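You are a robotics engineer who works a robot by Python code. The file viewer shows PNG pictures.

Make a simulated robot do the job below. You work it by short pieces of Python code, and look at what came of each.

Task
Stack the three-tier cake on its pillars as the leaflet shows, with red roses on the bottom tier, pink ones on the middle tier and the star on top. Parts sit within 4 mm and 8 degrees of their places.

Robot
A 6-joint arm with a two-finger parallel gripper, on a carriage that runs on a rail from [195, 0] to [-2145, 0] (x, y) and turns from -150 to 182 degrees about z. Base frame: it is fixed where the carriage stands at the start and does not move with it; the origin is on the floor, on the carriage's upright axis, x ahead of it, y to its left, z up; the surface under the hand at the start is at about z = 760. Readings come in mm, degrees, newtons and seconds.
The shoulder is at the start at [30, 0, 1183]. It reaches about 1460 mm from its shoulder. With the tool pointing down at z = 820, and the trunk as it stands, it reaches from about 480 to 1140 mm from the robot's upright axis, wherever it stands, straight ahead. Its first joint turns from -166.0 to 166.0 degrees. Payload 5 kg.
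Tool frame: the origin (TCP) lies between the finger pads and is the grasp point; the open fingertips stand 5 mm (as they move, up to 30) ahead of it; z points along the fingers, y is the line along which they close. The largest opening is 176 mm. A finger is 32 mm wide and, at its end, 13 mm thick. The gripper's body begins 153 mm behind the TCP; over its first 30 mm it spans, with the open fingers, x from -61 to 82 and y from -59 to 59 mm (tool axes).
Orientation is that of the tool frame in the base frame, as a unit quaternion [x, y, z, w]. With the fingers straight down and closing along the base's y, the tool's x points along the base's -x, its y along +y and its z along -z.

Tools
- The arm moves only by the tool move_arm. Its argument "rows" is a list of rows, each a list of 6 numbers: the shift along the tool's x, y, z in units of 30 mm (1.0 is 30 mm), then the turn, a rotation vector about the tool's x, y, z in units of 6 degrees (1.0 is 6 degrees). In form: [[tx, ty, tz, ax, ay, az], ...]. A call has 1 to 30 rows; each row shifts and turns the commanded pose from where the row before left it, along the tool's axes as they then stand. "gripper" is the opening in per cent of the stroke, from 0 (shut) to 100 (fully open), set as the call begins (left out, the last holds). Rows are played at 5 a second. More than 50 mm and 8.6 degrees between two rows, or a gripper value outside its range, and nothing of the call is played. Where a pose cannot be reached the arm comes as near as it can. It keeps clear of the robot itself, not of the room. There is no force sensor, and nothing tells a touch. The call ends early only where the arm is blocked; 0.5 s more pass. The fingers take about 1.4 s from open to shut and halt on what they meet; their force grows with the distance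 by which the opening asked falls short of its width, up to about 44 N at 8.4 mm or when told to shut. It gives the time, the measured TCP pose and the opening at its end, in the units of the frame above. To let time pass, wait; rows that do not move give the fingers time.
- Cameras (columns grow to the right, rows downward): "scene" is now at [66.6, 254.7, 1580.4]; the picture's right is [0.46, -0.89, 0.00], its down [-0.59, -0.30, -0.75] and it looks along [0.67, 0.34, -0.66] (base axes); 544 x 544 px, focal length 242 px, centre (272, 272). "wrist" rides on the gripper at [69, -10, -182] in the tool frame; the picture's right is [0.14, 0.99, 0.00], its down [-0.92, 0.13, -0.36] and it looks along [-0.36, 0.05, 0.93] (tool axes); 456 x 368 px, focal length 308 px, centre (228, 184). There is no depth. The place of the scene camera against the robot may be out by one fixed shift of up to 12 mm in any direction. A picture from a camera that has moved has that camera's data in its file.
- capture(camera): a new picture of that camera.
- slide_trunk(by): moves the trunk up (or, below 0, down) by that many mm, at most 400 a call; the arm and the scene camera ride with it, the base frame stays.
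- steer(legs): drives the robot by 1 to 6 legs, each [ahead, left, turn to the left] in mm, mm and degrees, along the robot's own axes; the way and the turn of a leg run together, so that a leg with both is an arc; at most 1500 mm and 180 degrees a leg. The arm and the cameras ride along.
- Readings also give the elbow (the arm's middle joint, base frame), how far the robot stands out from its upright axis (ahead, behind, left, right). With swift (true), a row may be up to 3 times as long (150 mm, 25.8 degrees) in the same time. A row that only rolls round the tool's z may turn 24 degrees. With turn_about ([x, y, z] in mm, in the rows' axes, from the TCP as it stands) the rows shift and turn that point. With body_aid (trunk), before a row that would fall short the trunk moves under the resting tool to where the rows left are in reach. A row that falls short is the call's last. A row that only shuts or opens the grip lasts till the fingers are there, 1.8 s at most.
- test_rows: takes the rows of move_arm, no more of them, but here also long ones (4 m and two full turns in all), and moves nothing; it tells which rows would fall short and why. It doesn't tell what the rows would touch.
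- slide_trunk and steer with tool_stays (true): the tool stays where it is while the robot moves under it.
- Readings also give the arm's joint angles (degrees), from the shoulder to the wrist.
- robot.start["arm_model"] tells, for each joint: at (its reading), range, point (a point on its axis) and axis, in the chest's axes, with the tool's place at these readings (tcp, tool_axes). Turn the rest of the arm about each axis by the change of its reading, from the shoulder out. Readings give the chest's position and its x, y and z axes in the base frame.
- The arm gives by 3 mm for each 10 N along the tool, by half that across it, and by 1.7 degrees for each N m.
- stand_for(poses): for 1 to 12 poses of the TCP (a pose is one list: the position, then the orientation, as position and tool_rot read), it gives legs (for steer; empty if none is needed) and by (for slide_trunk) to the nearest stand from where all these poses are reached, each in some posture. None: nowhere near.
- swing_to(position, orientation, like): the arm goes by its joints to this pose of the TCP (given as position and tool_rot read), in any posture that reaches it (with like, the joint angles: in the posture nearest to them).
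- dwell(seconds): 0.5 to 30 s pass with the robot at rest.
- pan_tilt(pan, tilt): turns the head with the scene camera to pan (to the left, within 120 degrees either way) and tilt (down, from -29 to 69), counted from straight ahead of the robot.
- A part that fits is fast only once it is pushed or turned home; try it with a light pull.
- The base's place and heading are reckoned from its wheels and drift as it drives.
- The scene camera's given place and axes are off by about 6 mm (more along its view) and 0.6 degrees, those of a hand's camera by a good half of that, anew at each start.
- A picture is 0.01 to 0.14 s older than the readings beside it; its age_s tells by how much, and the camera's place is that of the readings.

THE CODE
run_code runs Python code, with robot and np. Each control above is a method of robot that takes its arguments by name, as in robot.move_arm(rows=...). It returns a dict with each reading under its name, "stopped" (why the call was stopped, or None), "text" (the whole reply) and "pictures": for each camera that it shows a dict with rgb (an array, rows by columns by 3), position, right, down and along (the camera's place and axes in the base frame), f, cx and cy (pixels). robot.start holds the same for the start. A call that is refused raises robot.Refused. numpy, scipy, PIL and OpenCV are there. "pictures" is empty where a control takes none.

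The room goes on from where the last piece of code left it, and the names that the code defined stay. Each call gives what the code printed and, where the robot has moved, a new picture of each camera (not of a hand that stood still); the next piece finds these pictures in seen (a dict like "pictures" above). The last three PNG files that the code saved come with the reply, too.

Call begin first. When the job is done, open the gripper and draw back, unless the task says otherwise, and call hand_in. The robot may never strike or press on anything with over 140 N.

Request:
begin()

```text
The code runs in /workdir/runs/start0.
t: 0.0
position: [615.1, 274.4, 1056.8]
tool_rot: [0.0, 1.0, 0.0, 0.0]
grip_width: 176.1
joint angles: [-25.1, 26.7, 0.0, 117.2, 0.0, 36.1, 25.1]
elbow: [332.4, 143.3, 1742.9]
trunk travel left (down, up): [-150.0, 200.0]
robot x, y, heading: [-2.5, 0.2, 0.3]
stands out: [685.0, 2375.0, 394.0, 247.0]
chest position: [-0.4, -0.2, 1182.9]
chest axes: [[1.0, 0.0, 0.0], [0.0, 1.0, 0.0], [0.0, 0.0, 1.0]]
head pan, tilt: [27.3, 41.4]
at 0 s; pictures: scene, wrist
```

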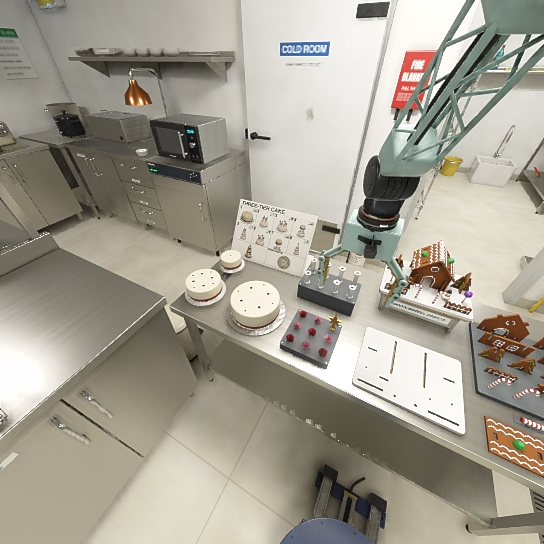

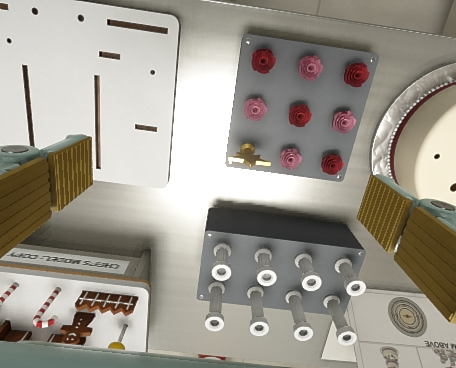

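```python
import pprint
for k,v in robot.start.items():
    if k=='pictures':
        for c,p in v.items():
            print(c,{kk:vv for kk,vv in p.items() if kk!='rgb'})
    else: print(k, v)
from PIL import Image
im=Image.fromarray(robot.start['pictures']['scene']['rgb'])
im.crop((160,180,400,400)).resize((1200,1100),Image.LANCZOS).save('a.png')
Image.fromarray(robot.start['pictures']['wrist']['rgb']).resize((1368,1104),Image.LANCZOS).save('b.png')
```

```text
stopped None
text t: 0.0
position: [615.1, 274.4, 1056.8]
tool_rot: [0.0, 1.0, 0.0, 0.0]
grip_width: 176.1
joint angles: [-25.1, 26.7, 0.0, 117.2, 0.0, 36.1, 25.1]
elbow: [332.4, 143.3, 1742.9]
trunk travel left (down, up): [-150.0, 200.0]
robot x, y, heading: [-2.5, 0.2, 0.3]
stands out: [685.0, 2375.0, 394.0, 247.0]
chest position: [-0.4, -0.2, 1182.9]
chest axes: [[1.0, 0.0, 0.0], [0.0, 1.0, 0.0], [0.0, 0.0, 1.0]]
head pan, tilt: [27.3, 41.4]
t 0.0
position [615.1, 274.4, 1056.8]
tool_rot [0.0, 1.0, 0.0, 0.0]
grip_width 176.1
joint angles [-25.1, 26.7, 0.0, 117.2, 0.0, 36.1, 25.1]
elbow [332.4, 143.3, 1742.9]
trunk travel left (down, up) [-150.0, 200.0]
robot x, y, heading [-2.5, 0.2, 0.3]
stands out [685.0, 2375.0, 394.0, 247.0]
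chest position [-0.4, -0.2, 1182.9]
chest axes [[1.0, 0.0, 0.0], [0.0, 1.0, 0.0], [0.0, 0.0, 1.0]]
head pan, tilt [27.3, 41.4]
scene {'position': array([  66.6,  254.7, 1580.4]), 'right': array([ 0.4586, -0.8887,  0.    ]), 'down': array([-0.5878, -0.3033, -0.75  ]), 'along': array([ 0.6665,  0.3439, -0.6614]), 'f': 242.2, 'cx': 272.0, 'cy': 272.0, 'age_s': 0.127}
wrist {'position': array([ 545.8,  264.2, 1238.6]), 'right': array([-1.372e-01,  9.905e-01, -6.000e-04]), 'down': array([0.9229, 0.128 , 0.3632]), 'along': array([ 0.3599,  0.0492, -0.9317]), 'f': 307.6, 'cx': 228.0, 'cy': 184.0, 'age_s': 0.13}
arm_model {'at': [-25.14, 26.72, 0.0, 117.18, -0.01, 36.1, 25.15], 'range': [[-164.0, 164.0], [-84.0, 118.0], [0.0, 0.0], [2.0, 147.0], [-164.0, 164.0], [-115.0, 115.0], [-172.0, 172.0]], 'point': [[30.0, 0.0, -178.0], [30.0, 0.0, 0.0], [109.3, 37.2, 174.1], [330.8, 141.2, 560.0], [444.0, 194.3, 464.9], [614.7, 274.4, 206.4], [614.7, 274.3, 136.4]], 'axis': [[0.0, 0.0, -1.0], [-0.4248, 0.9053, 0.0], [0.0, 0.0, 0.0], [-0.4248, 0.9053, 0.0], [0.5334, 0.2503, -0.808], [-0.425, 0.9052, -0.0001], [0.0, -0.0001, -1.0]], 'slides': [False, False, False, False, False, False, False], 'tcp': [614.7, 274.3, -126.6], 'tool_axes': [[-1.0, 0.0, 0.0], [0.0, 1.0, -0.0001], [0.0, -0.0001, -1.0]]}
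at 0 s; pictures: a.png, b.png
```

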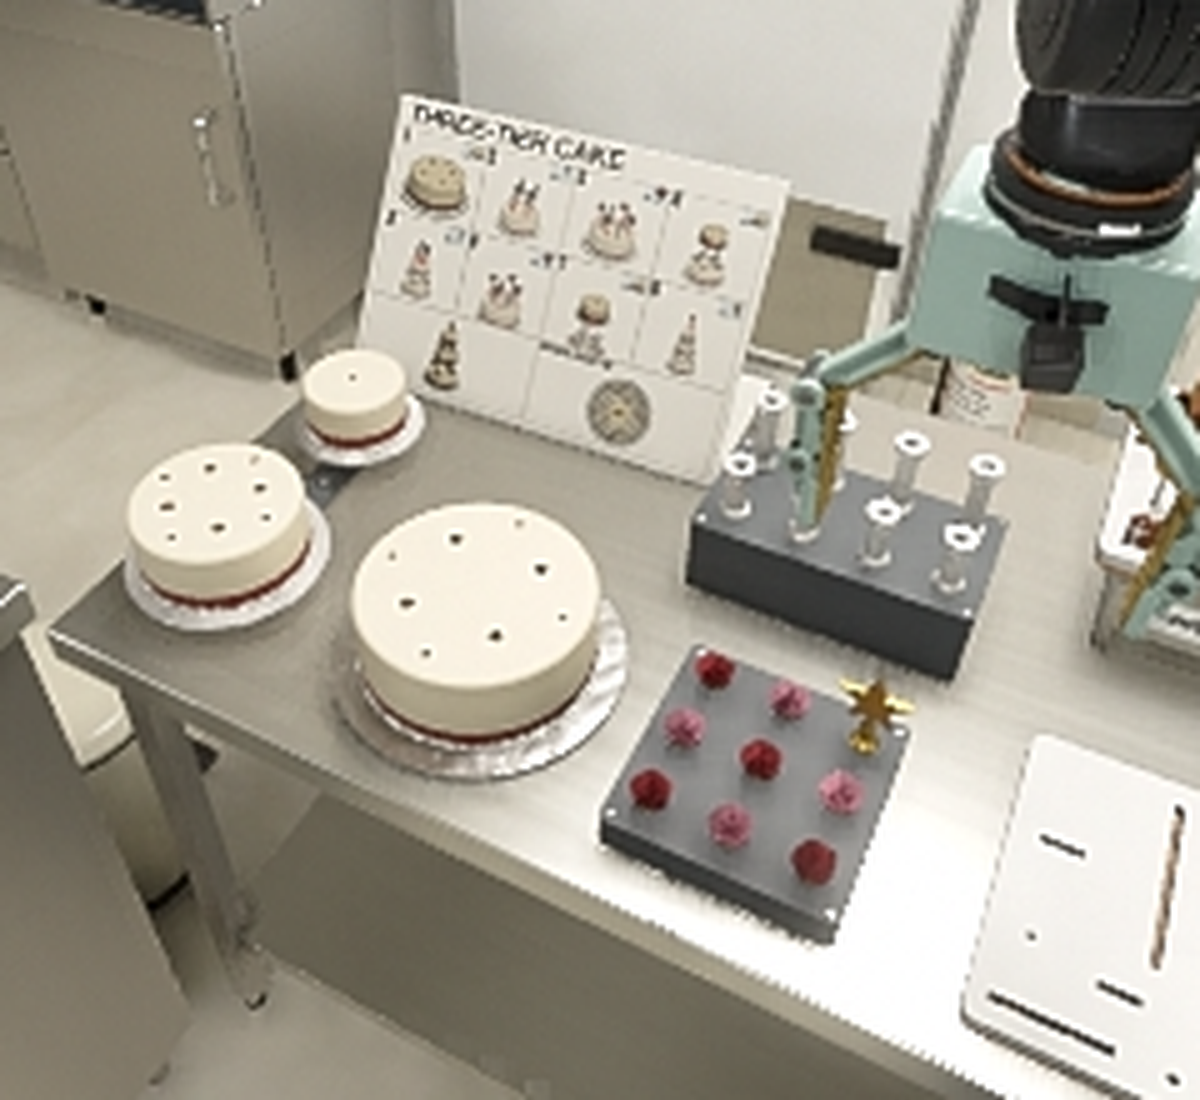

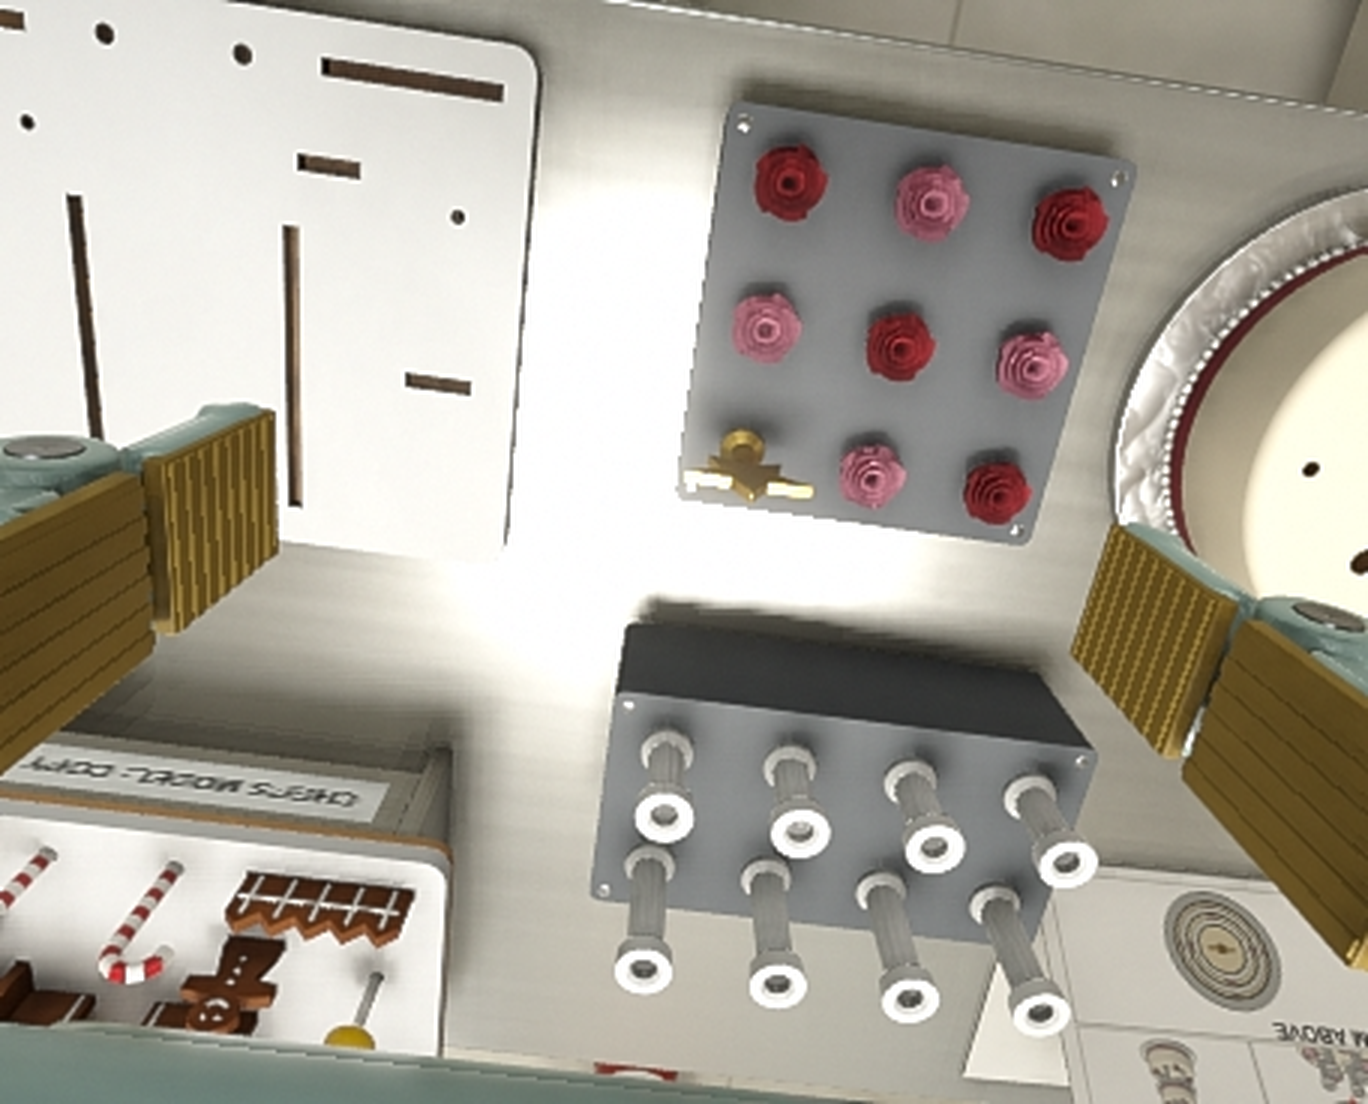

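```python
from scipy.spatial.transform import Rotation as Rot
import cv2, time
np.set_printoptions(precision=1,suppress=True)
def ray(p,u,v):
    d=p['along']+(u-p['cx'])/p['f']*p['right']+(v-p['cy'])/p['f']*p['down']
    return np.array(p['position'],float), d/np.linalg.norm(d)
def onz(p,u,v,z):
    o,d=ray(p,u,v); return o+d*(z-o[2])/d[2]
def proj(p,X):
    X=np.asarray(X,float); d=X-p['position']; z=d@p['along']
    return np.stack([p['cx']+p['f']*(d@p['right'])/z, p['cy']+p['f']*(d@p['down'])/z],-1)
def tri(obs):
    A=np.zeros((3,3));b=np.zeros(3)
    for p,u,v in obs:
        o,d=ray(p,u,v); M=np.eye(3)-np.outer(d,d); A+=M;b+=M@o
    X=np.linalg.solve(A,b)
    return X,[np.round(proj(p,X)-[u,v],1) for p,u,v in obs]
S0=robot.start['pictures']['scene'];W0=robot.start['pictures']['wrist']
def s(x,y): return (160+x/5,180+y/5)
def w(x,y): return (x/3,y/3)
for n,a,b in [('red nearR',(813,862),(790,182)),('red nearL',(651,790),(1070,224)),('pil',(961,537),(664,815)),('pil',(741,463),(1068,860)),('pilb',(986,466),(644,970)),('pilb',(771,400),(1040,1012)),('rack corner',(968,612),(628,705)),('tray',(831,914),(743,124)),('leaflet circ',(619,411),(1222,949)),('cakehole',(563,617),(1311,469))]:
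    print(n,tri([(S0,*s(*a)),(W0,*w(*b))]))
for n,a,z in [('leaf bl',(358,380),760),('leaf br',(712,482),760),('big',(476,595),840),('mid',(217,505),840),('small',(353,380),830),('tablecorner',(50,635),760)]:
    print(n,onz(S0,*s(*a),z))
```

```text
red nearR (array([535.8, 304.5, 827.8]), [array([-0.6, -0.3]), array([-1.8, -0.4])])
red nearL (array([535.8, 424.2, 830. ]), [array([-0.2, -0.2]), array([-0.7, -0.3])])
pil (array([767.2, 284.4, 944.9]), [array([-0.6, -0.3]), array([-2.2, -0.6])])
pil (array([780. , 457.9, 931.9]), [array([0.2, 0.7]), array([1.6, 2.3])])
pilb (array([795.3, 282.8, 993.6]), [array([-0.4, -0.3]), array([-1.7, -0.8])])
pilb (array([848.7, 459.8, 946.6]), [array([0.1, 0.8]), array([1.3, 3. ])])
rack corner (array([761.5, 264.6, 877.9]), [array([-1. , -0.4]), array([-2.9, -0.4])])
tray (array([515.7, 282.6, 809.2]), [array([-0.6, -0.3]), array([-1.8, -0.3])])
leaflet circ (array([899.8, 620.1, 838. ]), [array([0.1, 0.8]), array([1.2, 2.3])])
cakehole (array([616.1, 534.8, 873.7]), [array([0.2, 0.4]), array([1.2, 0.9])])
leaf bl [909.8 941.4 760. ]
leaf br [933.6 530.4 760. ]
big [632.2 624.1 840. ]
mid [619.6 882.4 840. ]
small [835.5 887.4 830. ]
tablecorner [480.6 973.4 760. ]
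at 0 s; pictures: none, as the robot has not moved
```

```python
last=robot.start
def pose(r=None):
    r=r or last
    return np.array(r['position'],float), Rot.from_quat(r['tool_rot'])
DOWN=Rot.from_quat([0,1,0,0])
def ori(yaw=0,tilt=0,side=0):
    # yaw about base z; tilt: fingers swing forward (+x at yaw 0)
    return Rot.from_euler('z',yaw,degrees=True)*Rot.from_euler('y',-tilt,degrees=True)*Rot.from_euler('x',side,degrees=True)*DOWN
def mkrows(p0,R0,p1,R1,step=30,astep=6):
    rv=(R0.inv()*R1).as_rotvec(degrees=True)
    n=int(max(1,np.ceil(np.linalg.norm(p1-p0)/step),np.ceil(np.linalg.norm(rv)/astep)))
    rows=[];R=R0
    for i in range(n):
        t=R.inv().apply((p1-p0)/n)
        rows.append(list(t/30)+list(rv/n/6))
        R=R*Rot.from_rotvec(rv/n,degrees=True)
    return [[float(x) for x in r] for r in rows]
def upd(r):
    global last
    last=r
    if r.get('stopped'): print('STOPPED',r['stopped'])
    return r
def go(p1,R1=None,step=30,astep=6,grip=None,verbose=True,**kw):
    p0,R0=pose(); p1=np.array(p1,float); R1=R1 if R1 is not None else R0
    rows=mkrows(p0,R0,p1,R1,step,astep)
    for i in range(0,len(rows),30):
        a=dict(rows=rows[i:i+30],**kw)
        if grip is not None: a['gripper']=grip
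        r=upd(robot.move_arm(**a))
        if r.get('stopped'): break
    p,R=pose()
    if verbose: print('at',p,'err',p-p1,'ang',np.round((R1*R.inv()).as_rotvec(degrees=True),2),'grip',r['grip_width'],'t',r['t'])
    return r
def cap(c='wrist'):
    return robot.capture(camera=c)['pictures'][c]
def show(p,name='a.png',box=None,sc=3,rot=0):
    im=Image.fromarray(p['rgb'] if isinstance(p,dict) else p)
    if box: im=im.crop(box)
    im=im.resize((int(im.width*sc),int(im.height*sc)),Image.BICUBIC)
    if rot: im=im.rotate(rot,expand=True)
    im.save(name)
p0,R0=pose()
print(robot.test_rows(rows=mkrows(p0,R0,np.array([620,700,1120.]),ori(0)))['text'])
r=go([620,700,1120],ori(0))
print(r['text']); print(r['pictures'].keys())
W1=cap(); show(W1)
```

```text
every row is in reach
at [ 620.   699.8 1119. ] err [ 0.  -0.2 -1. ] ang [ 0.5 -0.1  0. ] grip 176.1 t 3.5
t: 3.5
position: [620.0, 699.8, 1119.0]
tool_rot: [0.0, 1.0, -0.004, -0.001]
grip_width: 176.1
joint angles: [-50.0, 43.3, 0.0, 73.5, -0.3, 63.6, 50.2]
elbow: [335.5, 364.2, 1627.0]
joints allow a turn about the tool's z of: [120.0, -220.0]
trunk travel left (down, up): [-150.0, 200.0]
robot x, y, heading: [-2.5, 0.2, 0.3]
stands out: [688.0, 2375.0, 821.0, 247.0]
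chest position: [-0.4, -0.4, 1182.9]
chest axes: [[1.0, -0.0001, 0.0], [0.0001, 1.0, 0.0002], [0.0, -0.0002, 1.0]]
head pan, tilt: [27.3, 41.4]
dict_keys([])
at 4 s; pictures: scene, wrist, a.png
```

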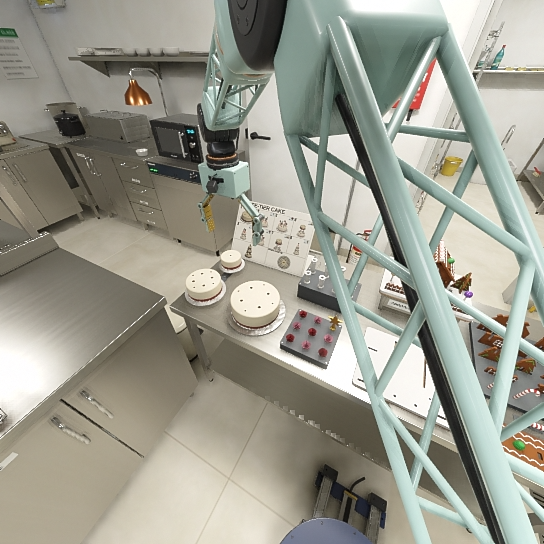

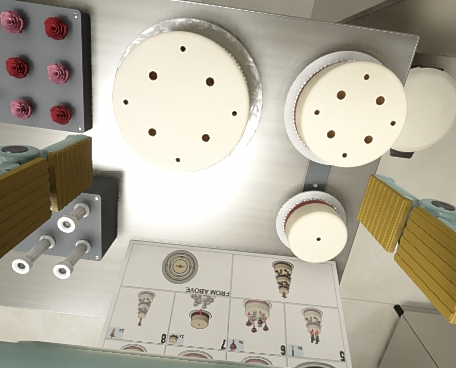

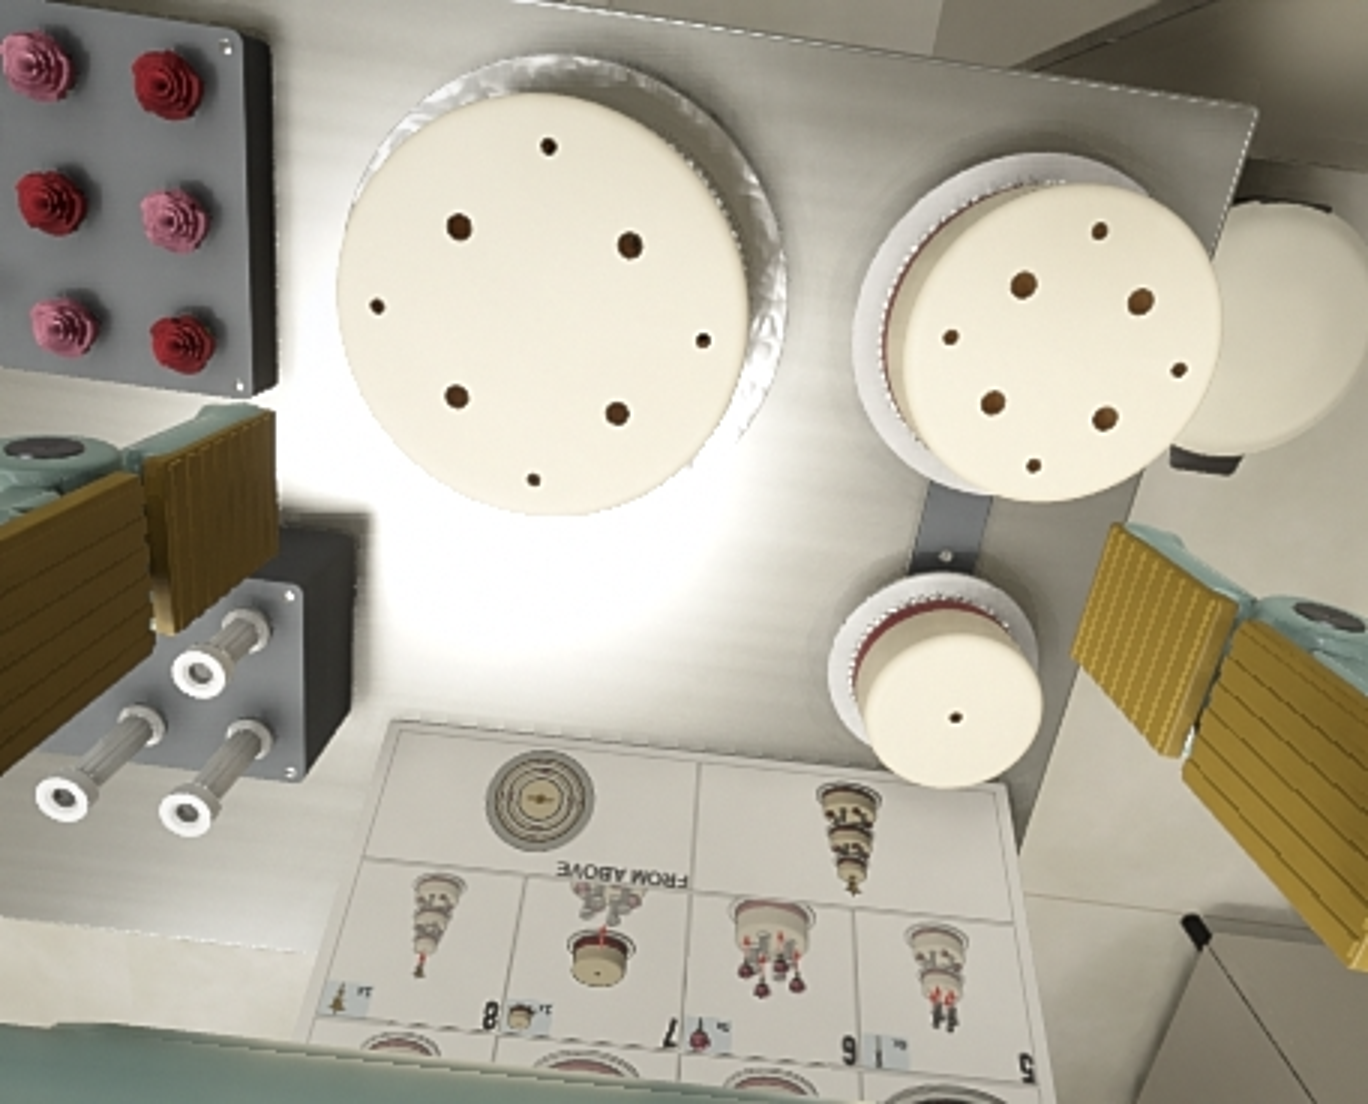

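```python
for n,a,b in [('leaf br',(712,482),(392,720)),('leaf circ',(619,411),(540,799)),('small hole',(352,377),(955,717)),('bighole',(563,617),(377,306)),('bighole',(495,635),(459,227)),('midhole',(218,527),(1023,285))]:
    print(n,tri([(S0,*s(*a)),(W1,*w(*b))]))
for n,a,b in [('circ',(1222,949),(540,799)),('bighole',(1311,469),(377,306)),('pil',(1068,860),(200,673)),('pilb',(1040,1012),(186,813)),('rose',(1070,224),(168,84)),('tray',(1120,178),(226,46)),('tray',(1017,530),(240,385)),('rack',(1081,761),(290,595))]:
    print(n,tri([(W0,*w(*a)),(W1,*w(*b))]))
r=go([730,720,1080],ori(0,35))
W2=cap(); show(W2,rot=180)
```

```text
leaf br (array([916.1, 531.4, 764.4]), [array([-1.4,  1.4]), array([-3.1,  4.1])])
leaf circ (array([934.2, 641.4, 803.1]), [array([-1.1,  1. ]), array([-2.3,  3.3])])
small hole (array([798.2, 866. , 864.9]), [array([-1.4,  0.3]), array([-3.5,  2.1])])
bighole (array([624.5, 546.3, 857. ]), [array([-1.4,  0.8]), array([-3.4,  3. ])])
bighole (array([583. , 583.8, 859.6]), [array([-1.4,  0.6]), array([-3.3,  2.8])])
midhole (array([569.8, 837.9, 877. ]), [array([-1.2, -0.1]), array([-3.5,  1.5])])
circ (array([924.4, 645.4, 804.8]), [array([-0.,  0.]), array([ 0., -0.])])
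bighole (array([619.9, 549.3, 851.6]), [array([-0.1,  0.3]), array([ 0. , -0.3])])
pil (array([806. , 478.4, 894.5]), [array([-0.1,  0.5]), array([ 0.2, -0.5])])
pilb (array([876.8, 477.8, 914.8]), [array([-0.1,  0.1]), array([ 0. , -0.1])])
rose (array([535.8, 433.5, 808.8]), [array([-0.1,  0.3]), array([-0. , -0.2])])
tray (array([514.1, 455.5, 794.9]), [array([-0.2,  0.6]), array([-0. , -0.5])])
tray (array([682.9, 455.7, 792.3]), [array([-0.1,  0.2]), array([ 0. , -0.1])])
rack (array([784.9, 501. , 839.6]), [array([-0. , -0.2]), array([-0. ,  0.2])])
at [ 729.2  720.1 1081.3] err [-0.8  0.1  1.3] ang [-0.5 -0.3 -0. ] grip 176.1 t 5.2
at 5 s; pictures: scene, wrist, a.png
```

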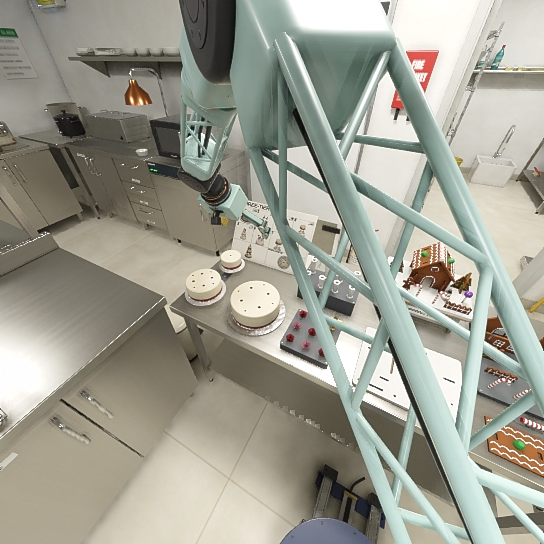

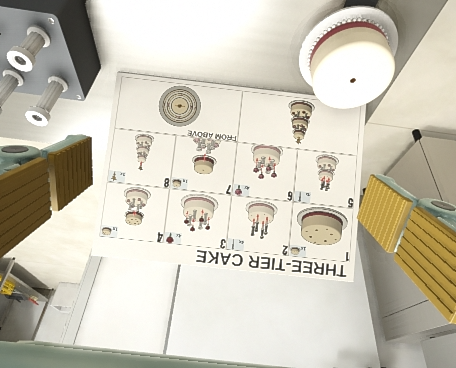

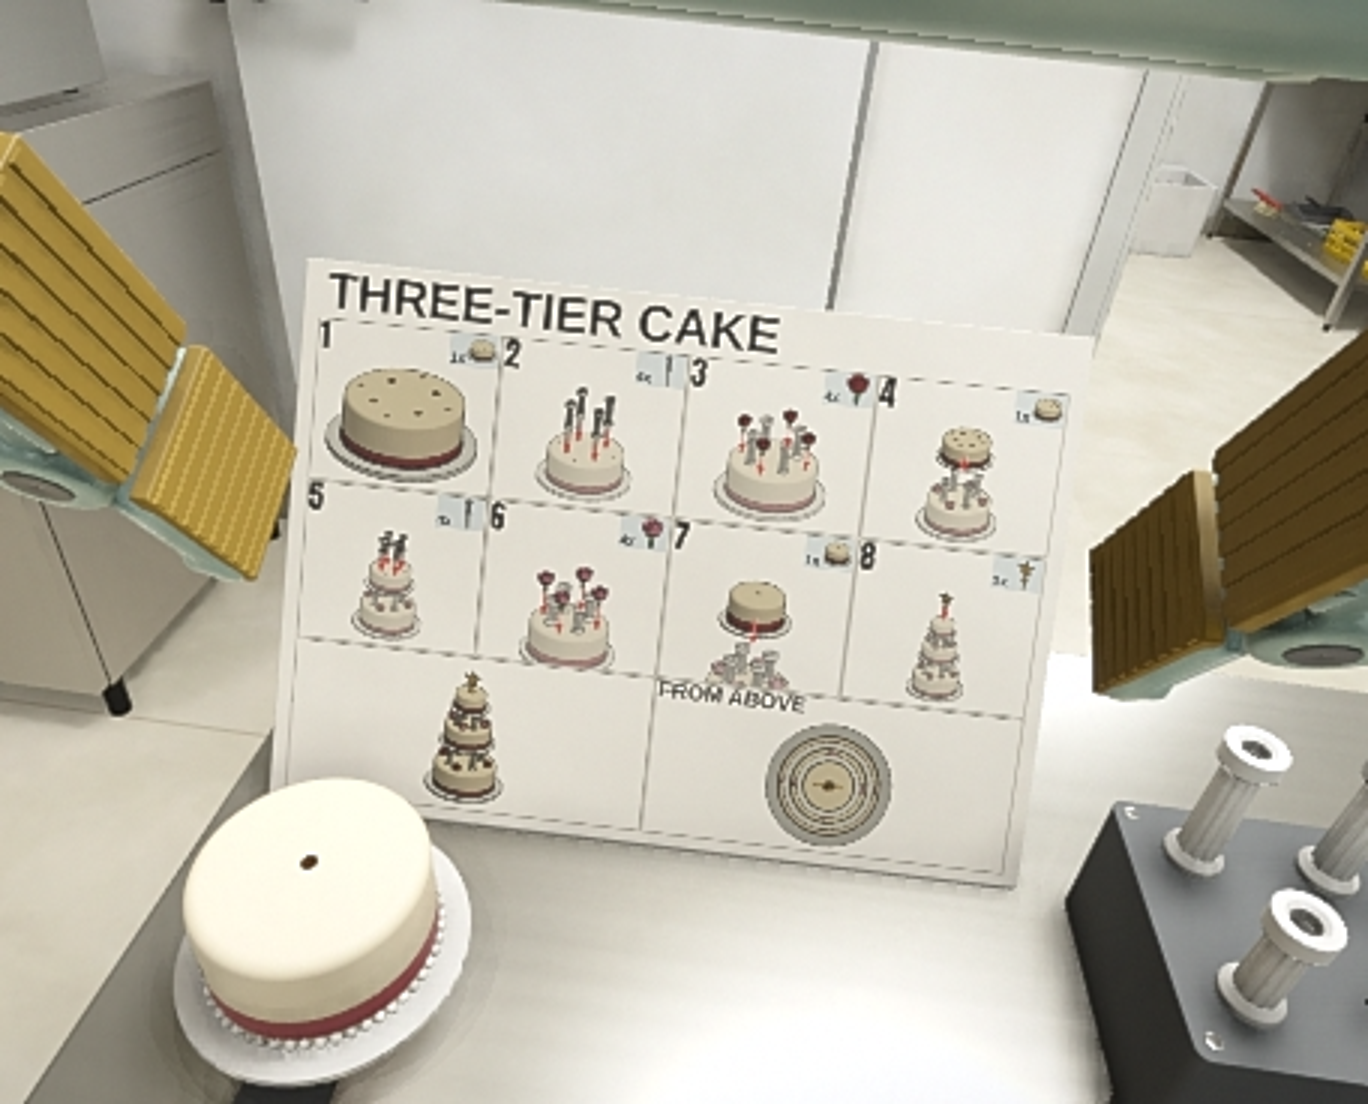

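```python
def wr(x,y): return (456-x/3,368-y/3)
pts={}
for n,a,b in [('circ',(540,799),(828,785)),('br',(392,720),(1014,884)),('grid',(698,763),(640,828)),('g2',(364,857),(1023,717)),('g3',(1012,921),(298,638)),('g4',(679,1053),(674,515)),('smallhole',(955,717),(309,862)),('pil',(200,673),(1305,925)),('pil2',(186,813),(1255,750))]:
    X,e=tri([(W1,*w(*a)),(W2,*wr(*b))]);pts[n]=X;print(n,X,e)
P=np.array([pts[k] for k in ['circ','br','grid','g2','g3','g4']]);c=P.mean(0);nrm=np.linalg.svd(P-c)[2][2];nrm*=np.sign(nrm[2]);print(c,nrm*100)
def onplane(p,u,v,c,n):
    o,d=ray(p,u,v);return o+d*((c-o)@n)/(d@n)
LC,LN=c,nrm
for a in [(308,260),(1093,337),(1014,884),(270,790)]: print(onplane(W2,*wr(*a),LC,LN))
```

```text
circ [906.  647.3 829.2] [array([-0.2, -0.2]), array([0.2, 0.2])]
br [880.4 548.8 803.3] [array([0.1, 0.1]), array([-0.2, -0.2])]
grid [885.2 742.  800.6] [array([-0.5, -0.2]), array([0.6, 0.2])]
g2 [927.  555.2 874. ] [array([ 0., -0.]), array([-0., -0.])]
g3 [934.2 942.  855.6] [array([-1. ,  0.2]), array([ 1.2, -0.1])]
g4 [977.2 744.3 937.1] [array([-0.6, -0.2]), array([0.5, 0.2])]
smallhole [802.5 875.3 849.9] [array([-1. ,  0.2]), array([ 1.4, -0.3])]
pil [804.1 480.4 898.8] [array([ 0., -0.]), array([-0., -0.])]
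pil2 [871.4 481.7 921.8] [array([0.1, 0.1]), array([-0.2, -0.2])]
[918.4 696.6 850. ] [-83.4   3.9  55. ]
[1047.2  958.9 1027. ]
[1033.8  544.8 1035.7]
[880.7 549.  803.3]
[887.5 945.4 785.8]
at 5 s; pictures: none, as the robot has not moved
```

```python
r=go([885,690,960],ori(0,35))
W3=cap(); show(W3,'a.png',rot=180,sc=3.5)
r=go([895,830,975],ori(0,35))
W4=cap(); show(W4,'b.png',rot=180,sc=3.5)
```

```text
at [884.2 690.9 961.1] err [-0.8  0.9  1.1] ang [ 0.2 -0.1 -0. ] grip 176.1 t 7.1
at [897.4 830.4 974.6] err [ 2.4  0.4 -0.4] ang [0.1 0.3 0.3] grip 176.1 t 8.5
at 8 s; pictures: scene, wrist, a.png, b.png
```

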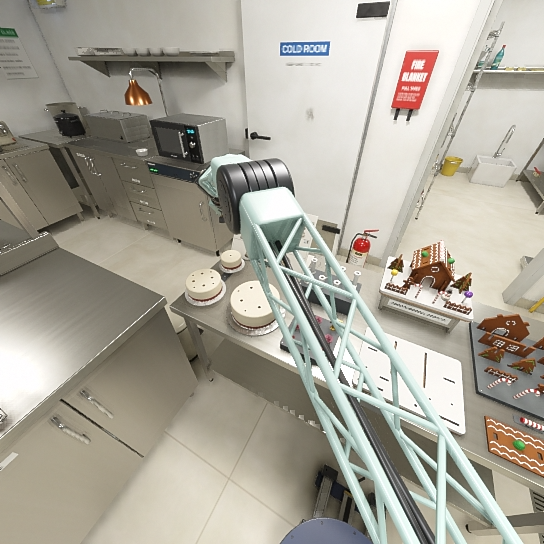

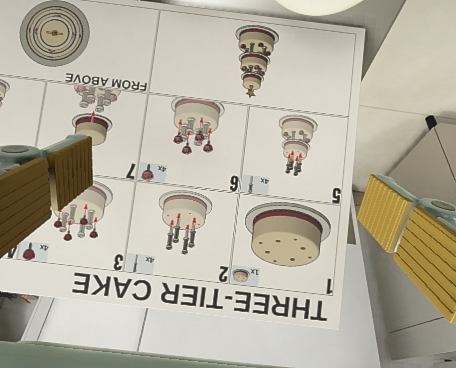

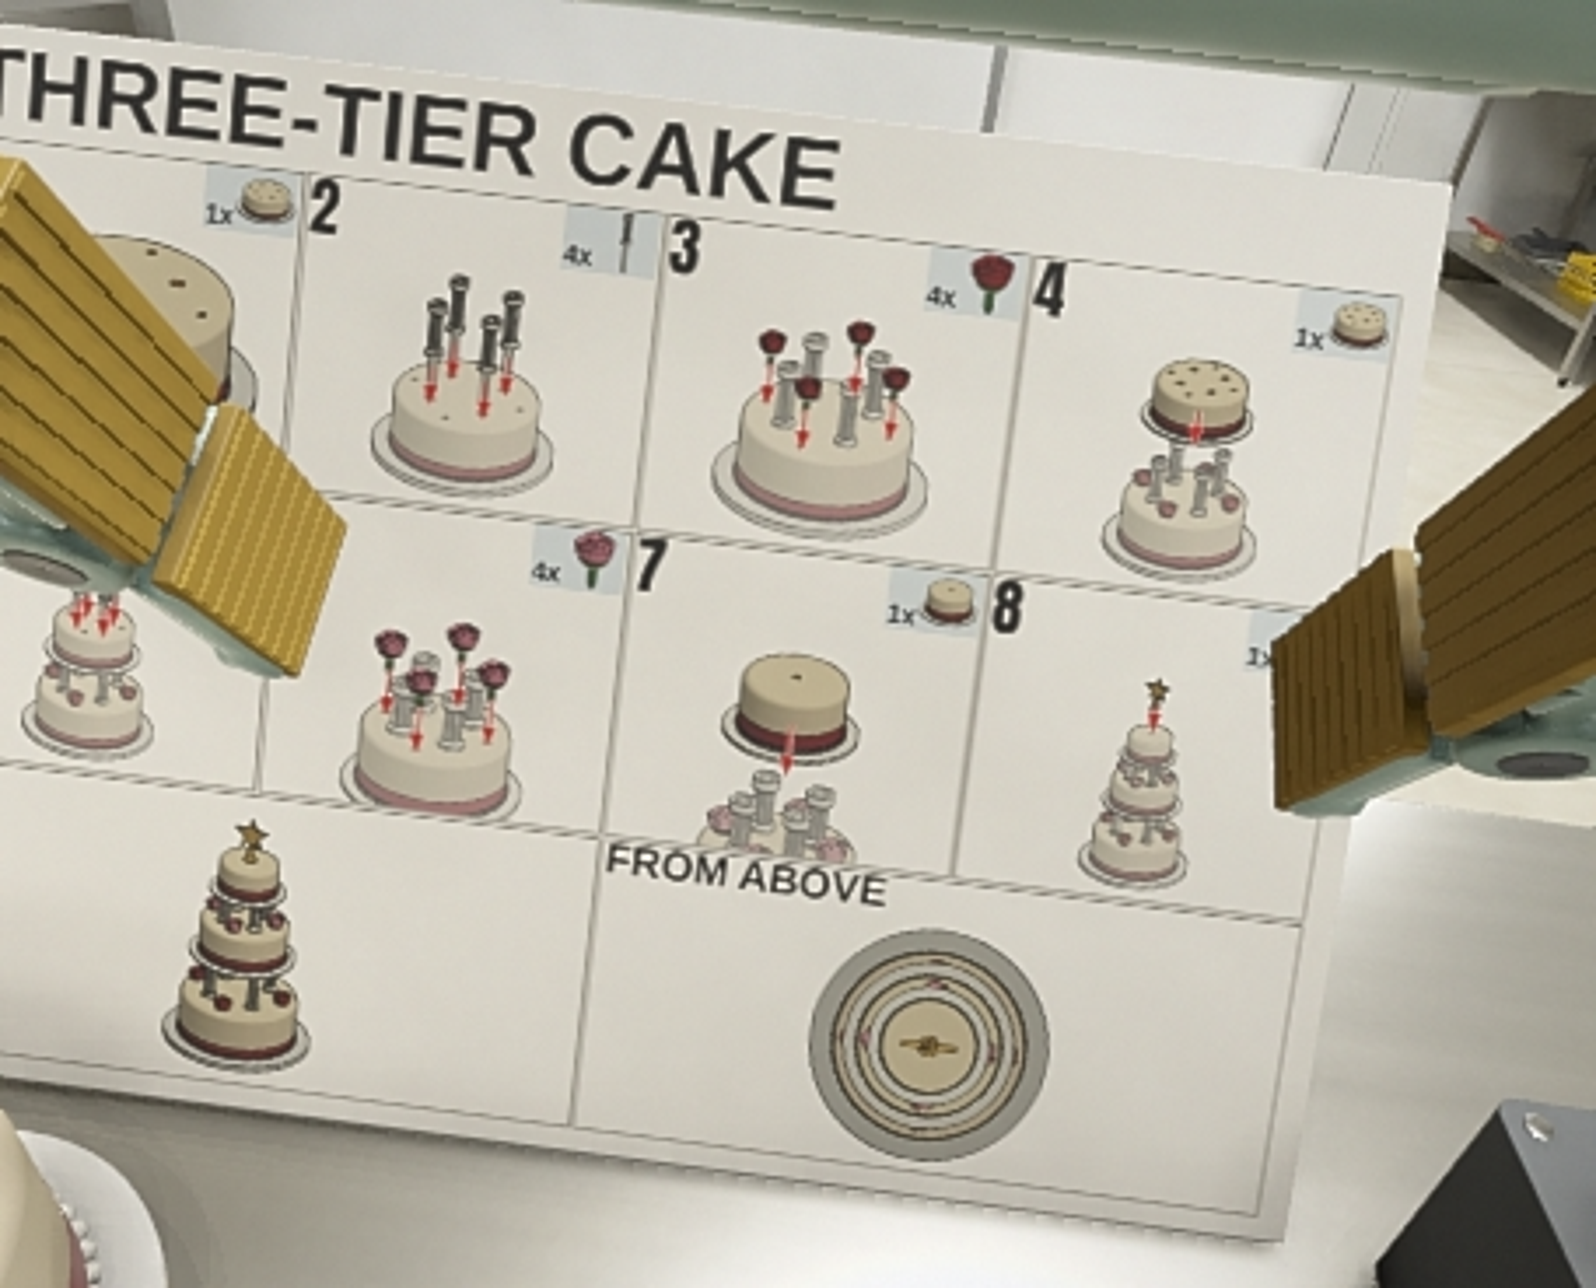

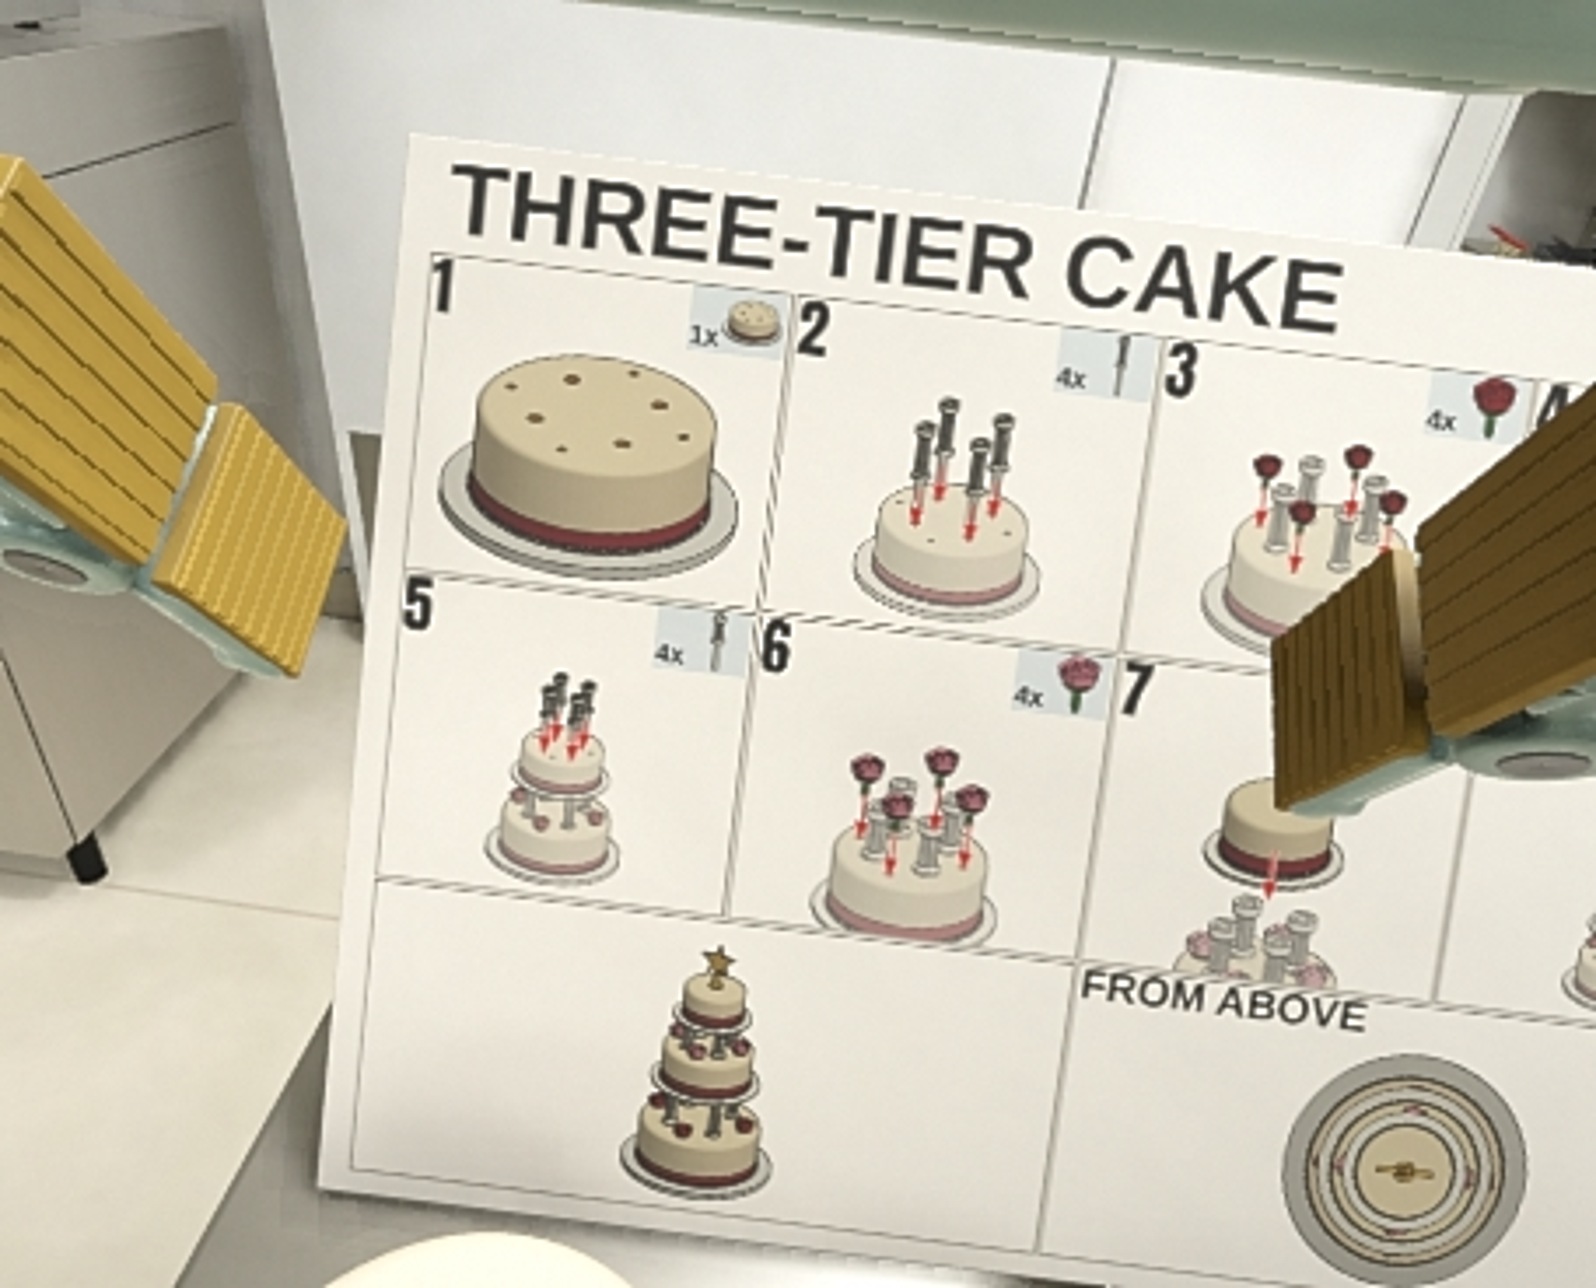

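```python
V={}
def view(name,p,R,**kw):
    global last
    go(p,R,**kw); r=upd(robot.dwell(seconds=0.6)); r=robot.capture(camera='wrist'); 
    pic=dict(r['pictures']['wrist']); pic['tcp']=np.array(last['position']); pic['q']=np.array(last['tool_rot']); V[name]=pic
    return pic
go([800,800,1060],ori(0,20))
print(robot.capture(camera='wrist').keys())
for a in [(165,298),(52,248),(0,425)]: print(onz(S0,*a,900))
view('a1',[660,640,980],ori(0))
view('a2',[660,860,1000],ori(0))
view('a3',[850,800,1020],ori(0))
show(V['a1'],'a.png');show(V['a2'],'b.png');show(V['a3'],'c.png')
```

```text
at [ 797.6  799.2 1059.4] err [-2.4 -0.8 -0.6] ang [-0.2  0.6 -0. ] grip 176.1 t 9.9
dict_keys(['stopped', 'text', 'taken', 'pictures'])
[434.2 900.3 900. ]
[ 423.8 1623.7  900. ]
[-65.2 944.2 900. ]
at [659.2 640.1 981.4] err [-0.8  0.1  1.4] ang [-0.3  0.  -0.5] grip 176.1 t 11.9
at [660.7 860.8 999.8] err [ 0.7  0.8 -0.2] ang [ 0.3 -0.3  0.1] grip 176.1 t 14.6
at [ 777.   824.5 1011.4] err [-73.   24.5  -8.6] ang [-0.1  0.   0. ] grip 176.1 t 17.0
at 18 s; pictures: scene, wrist, a.png, b.png, c.png
```

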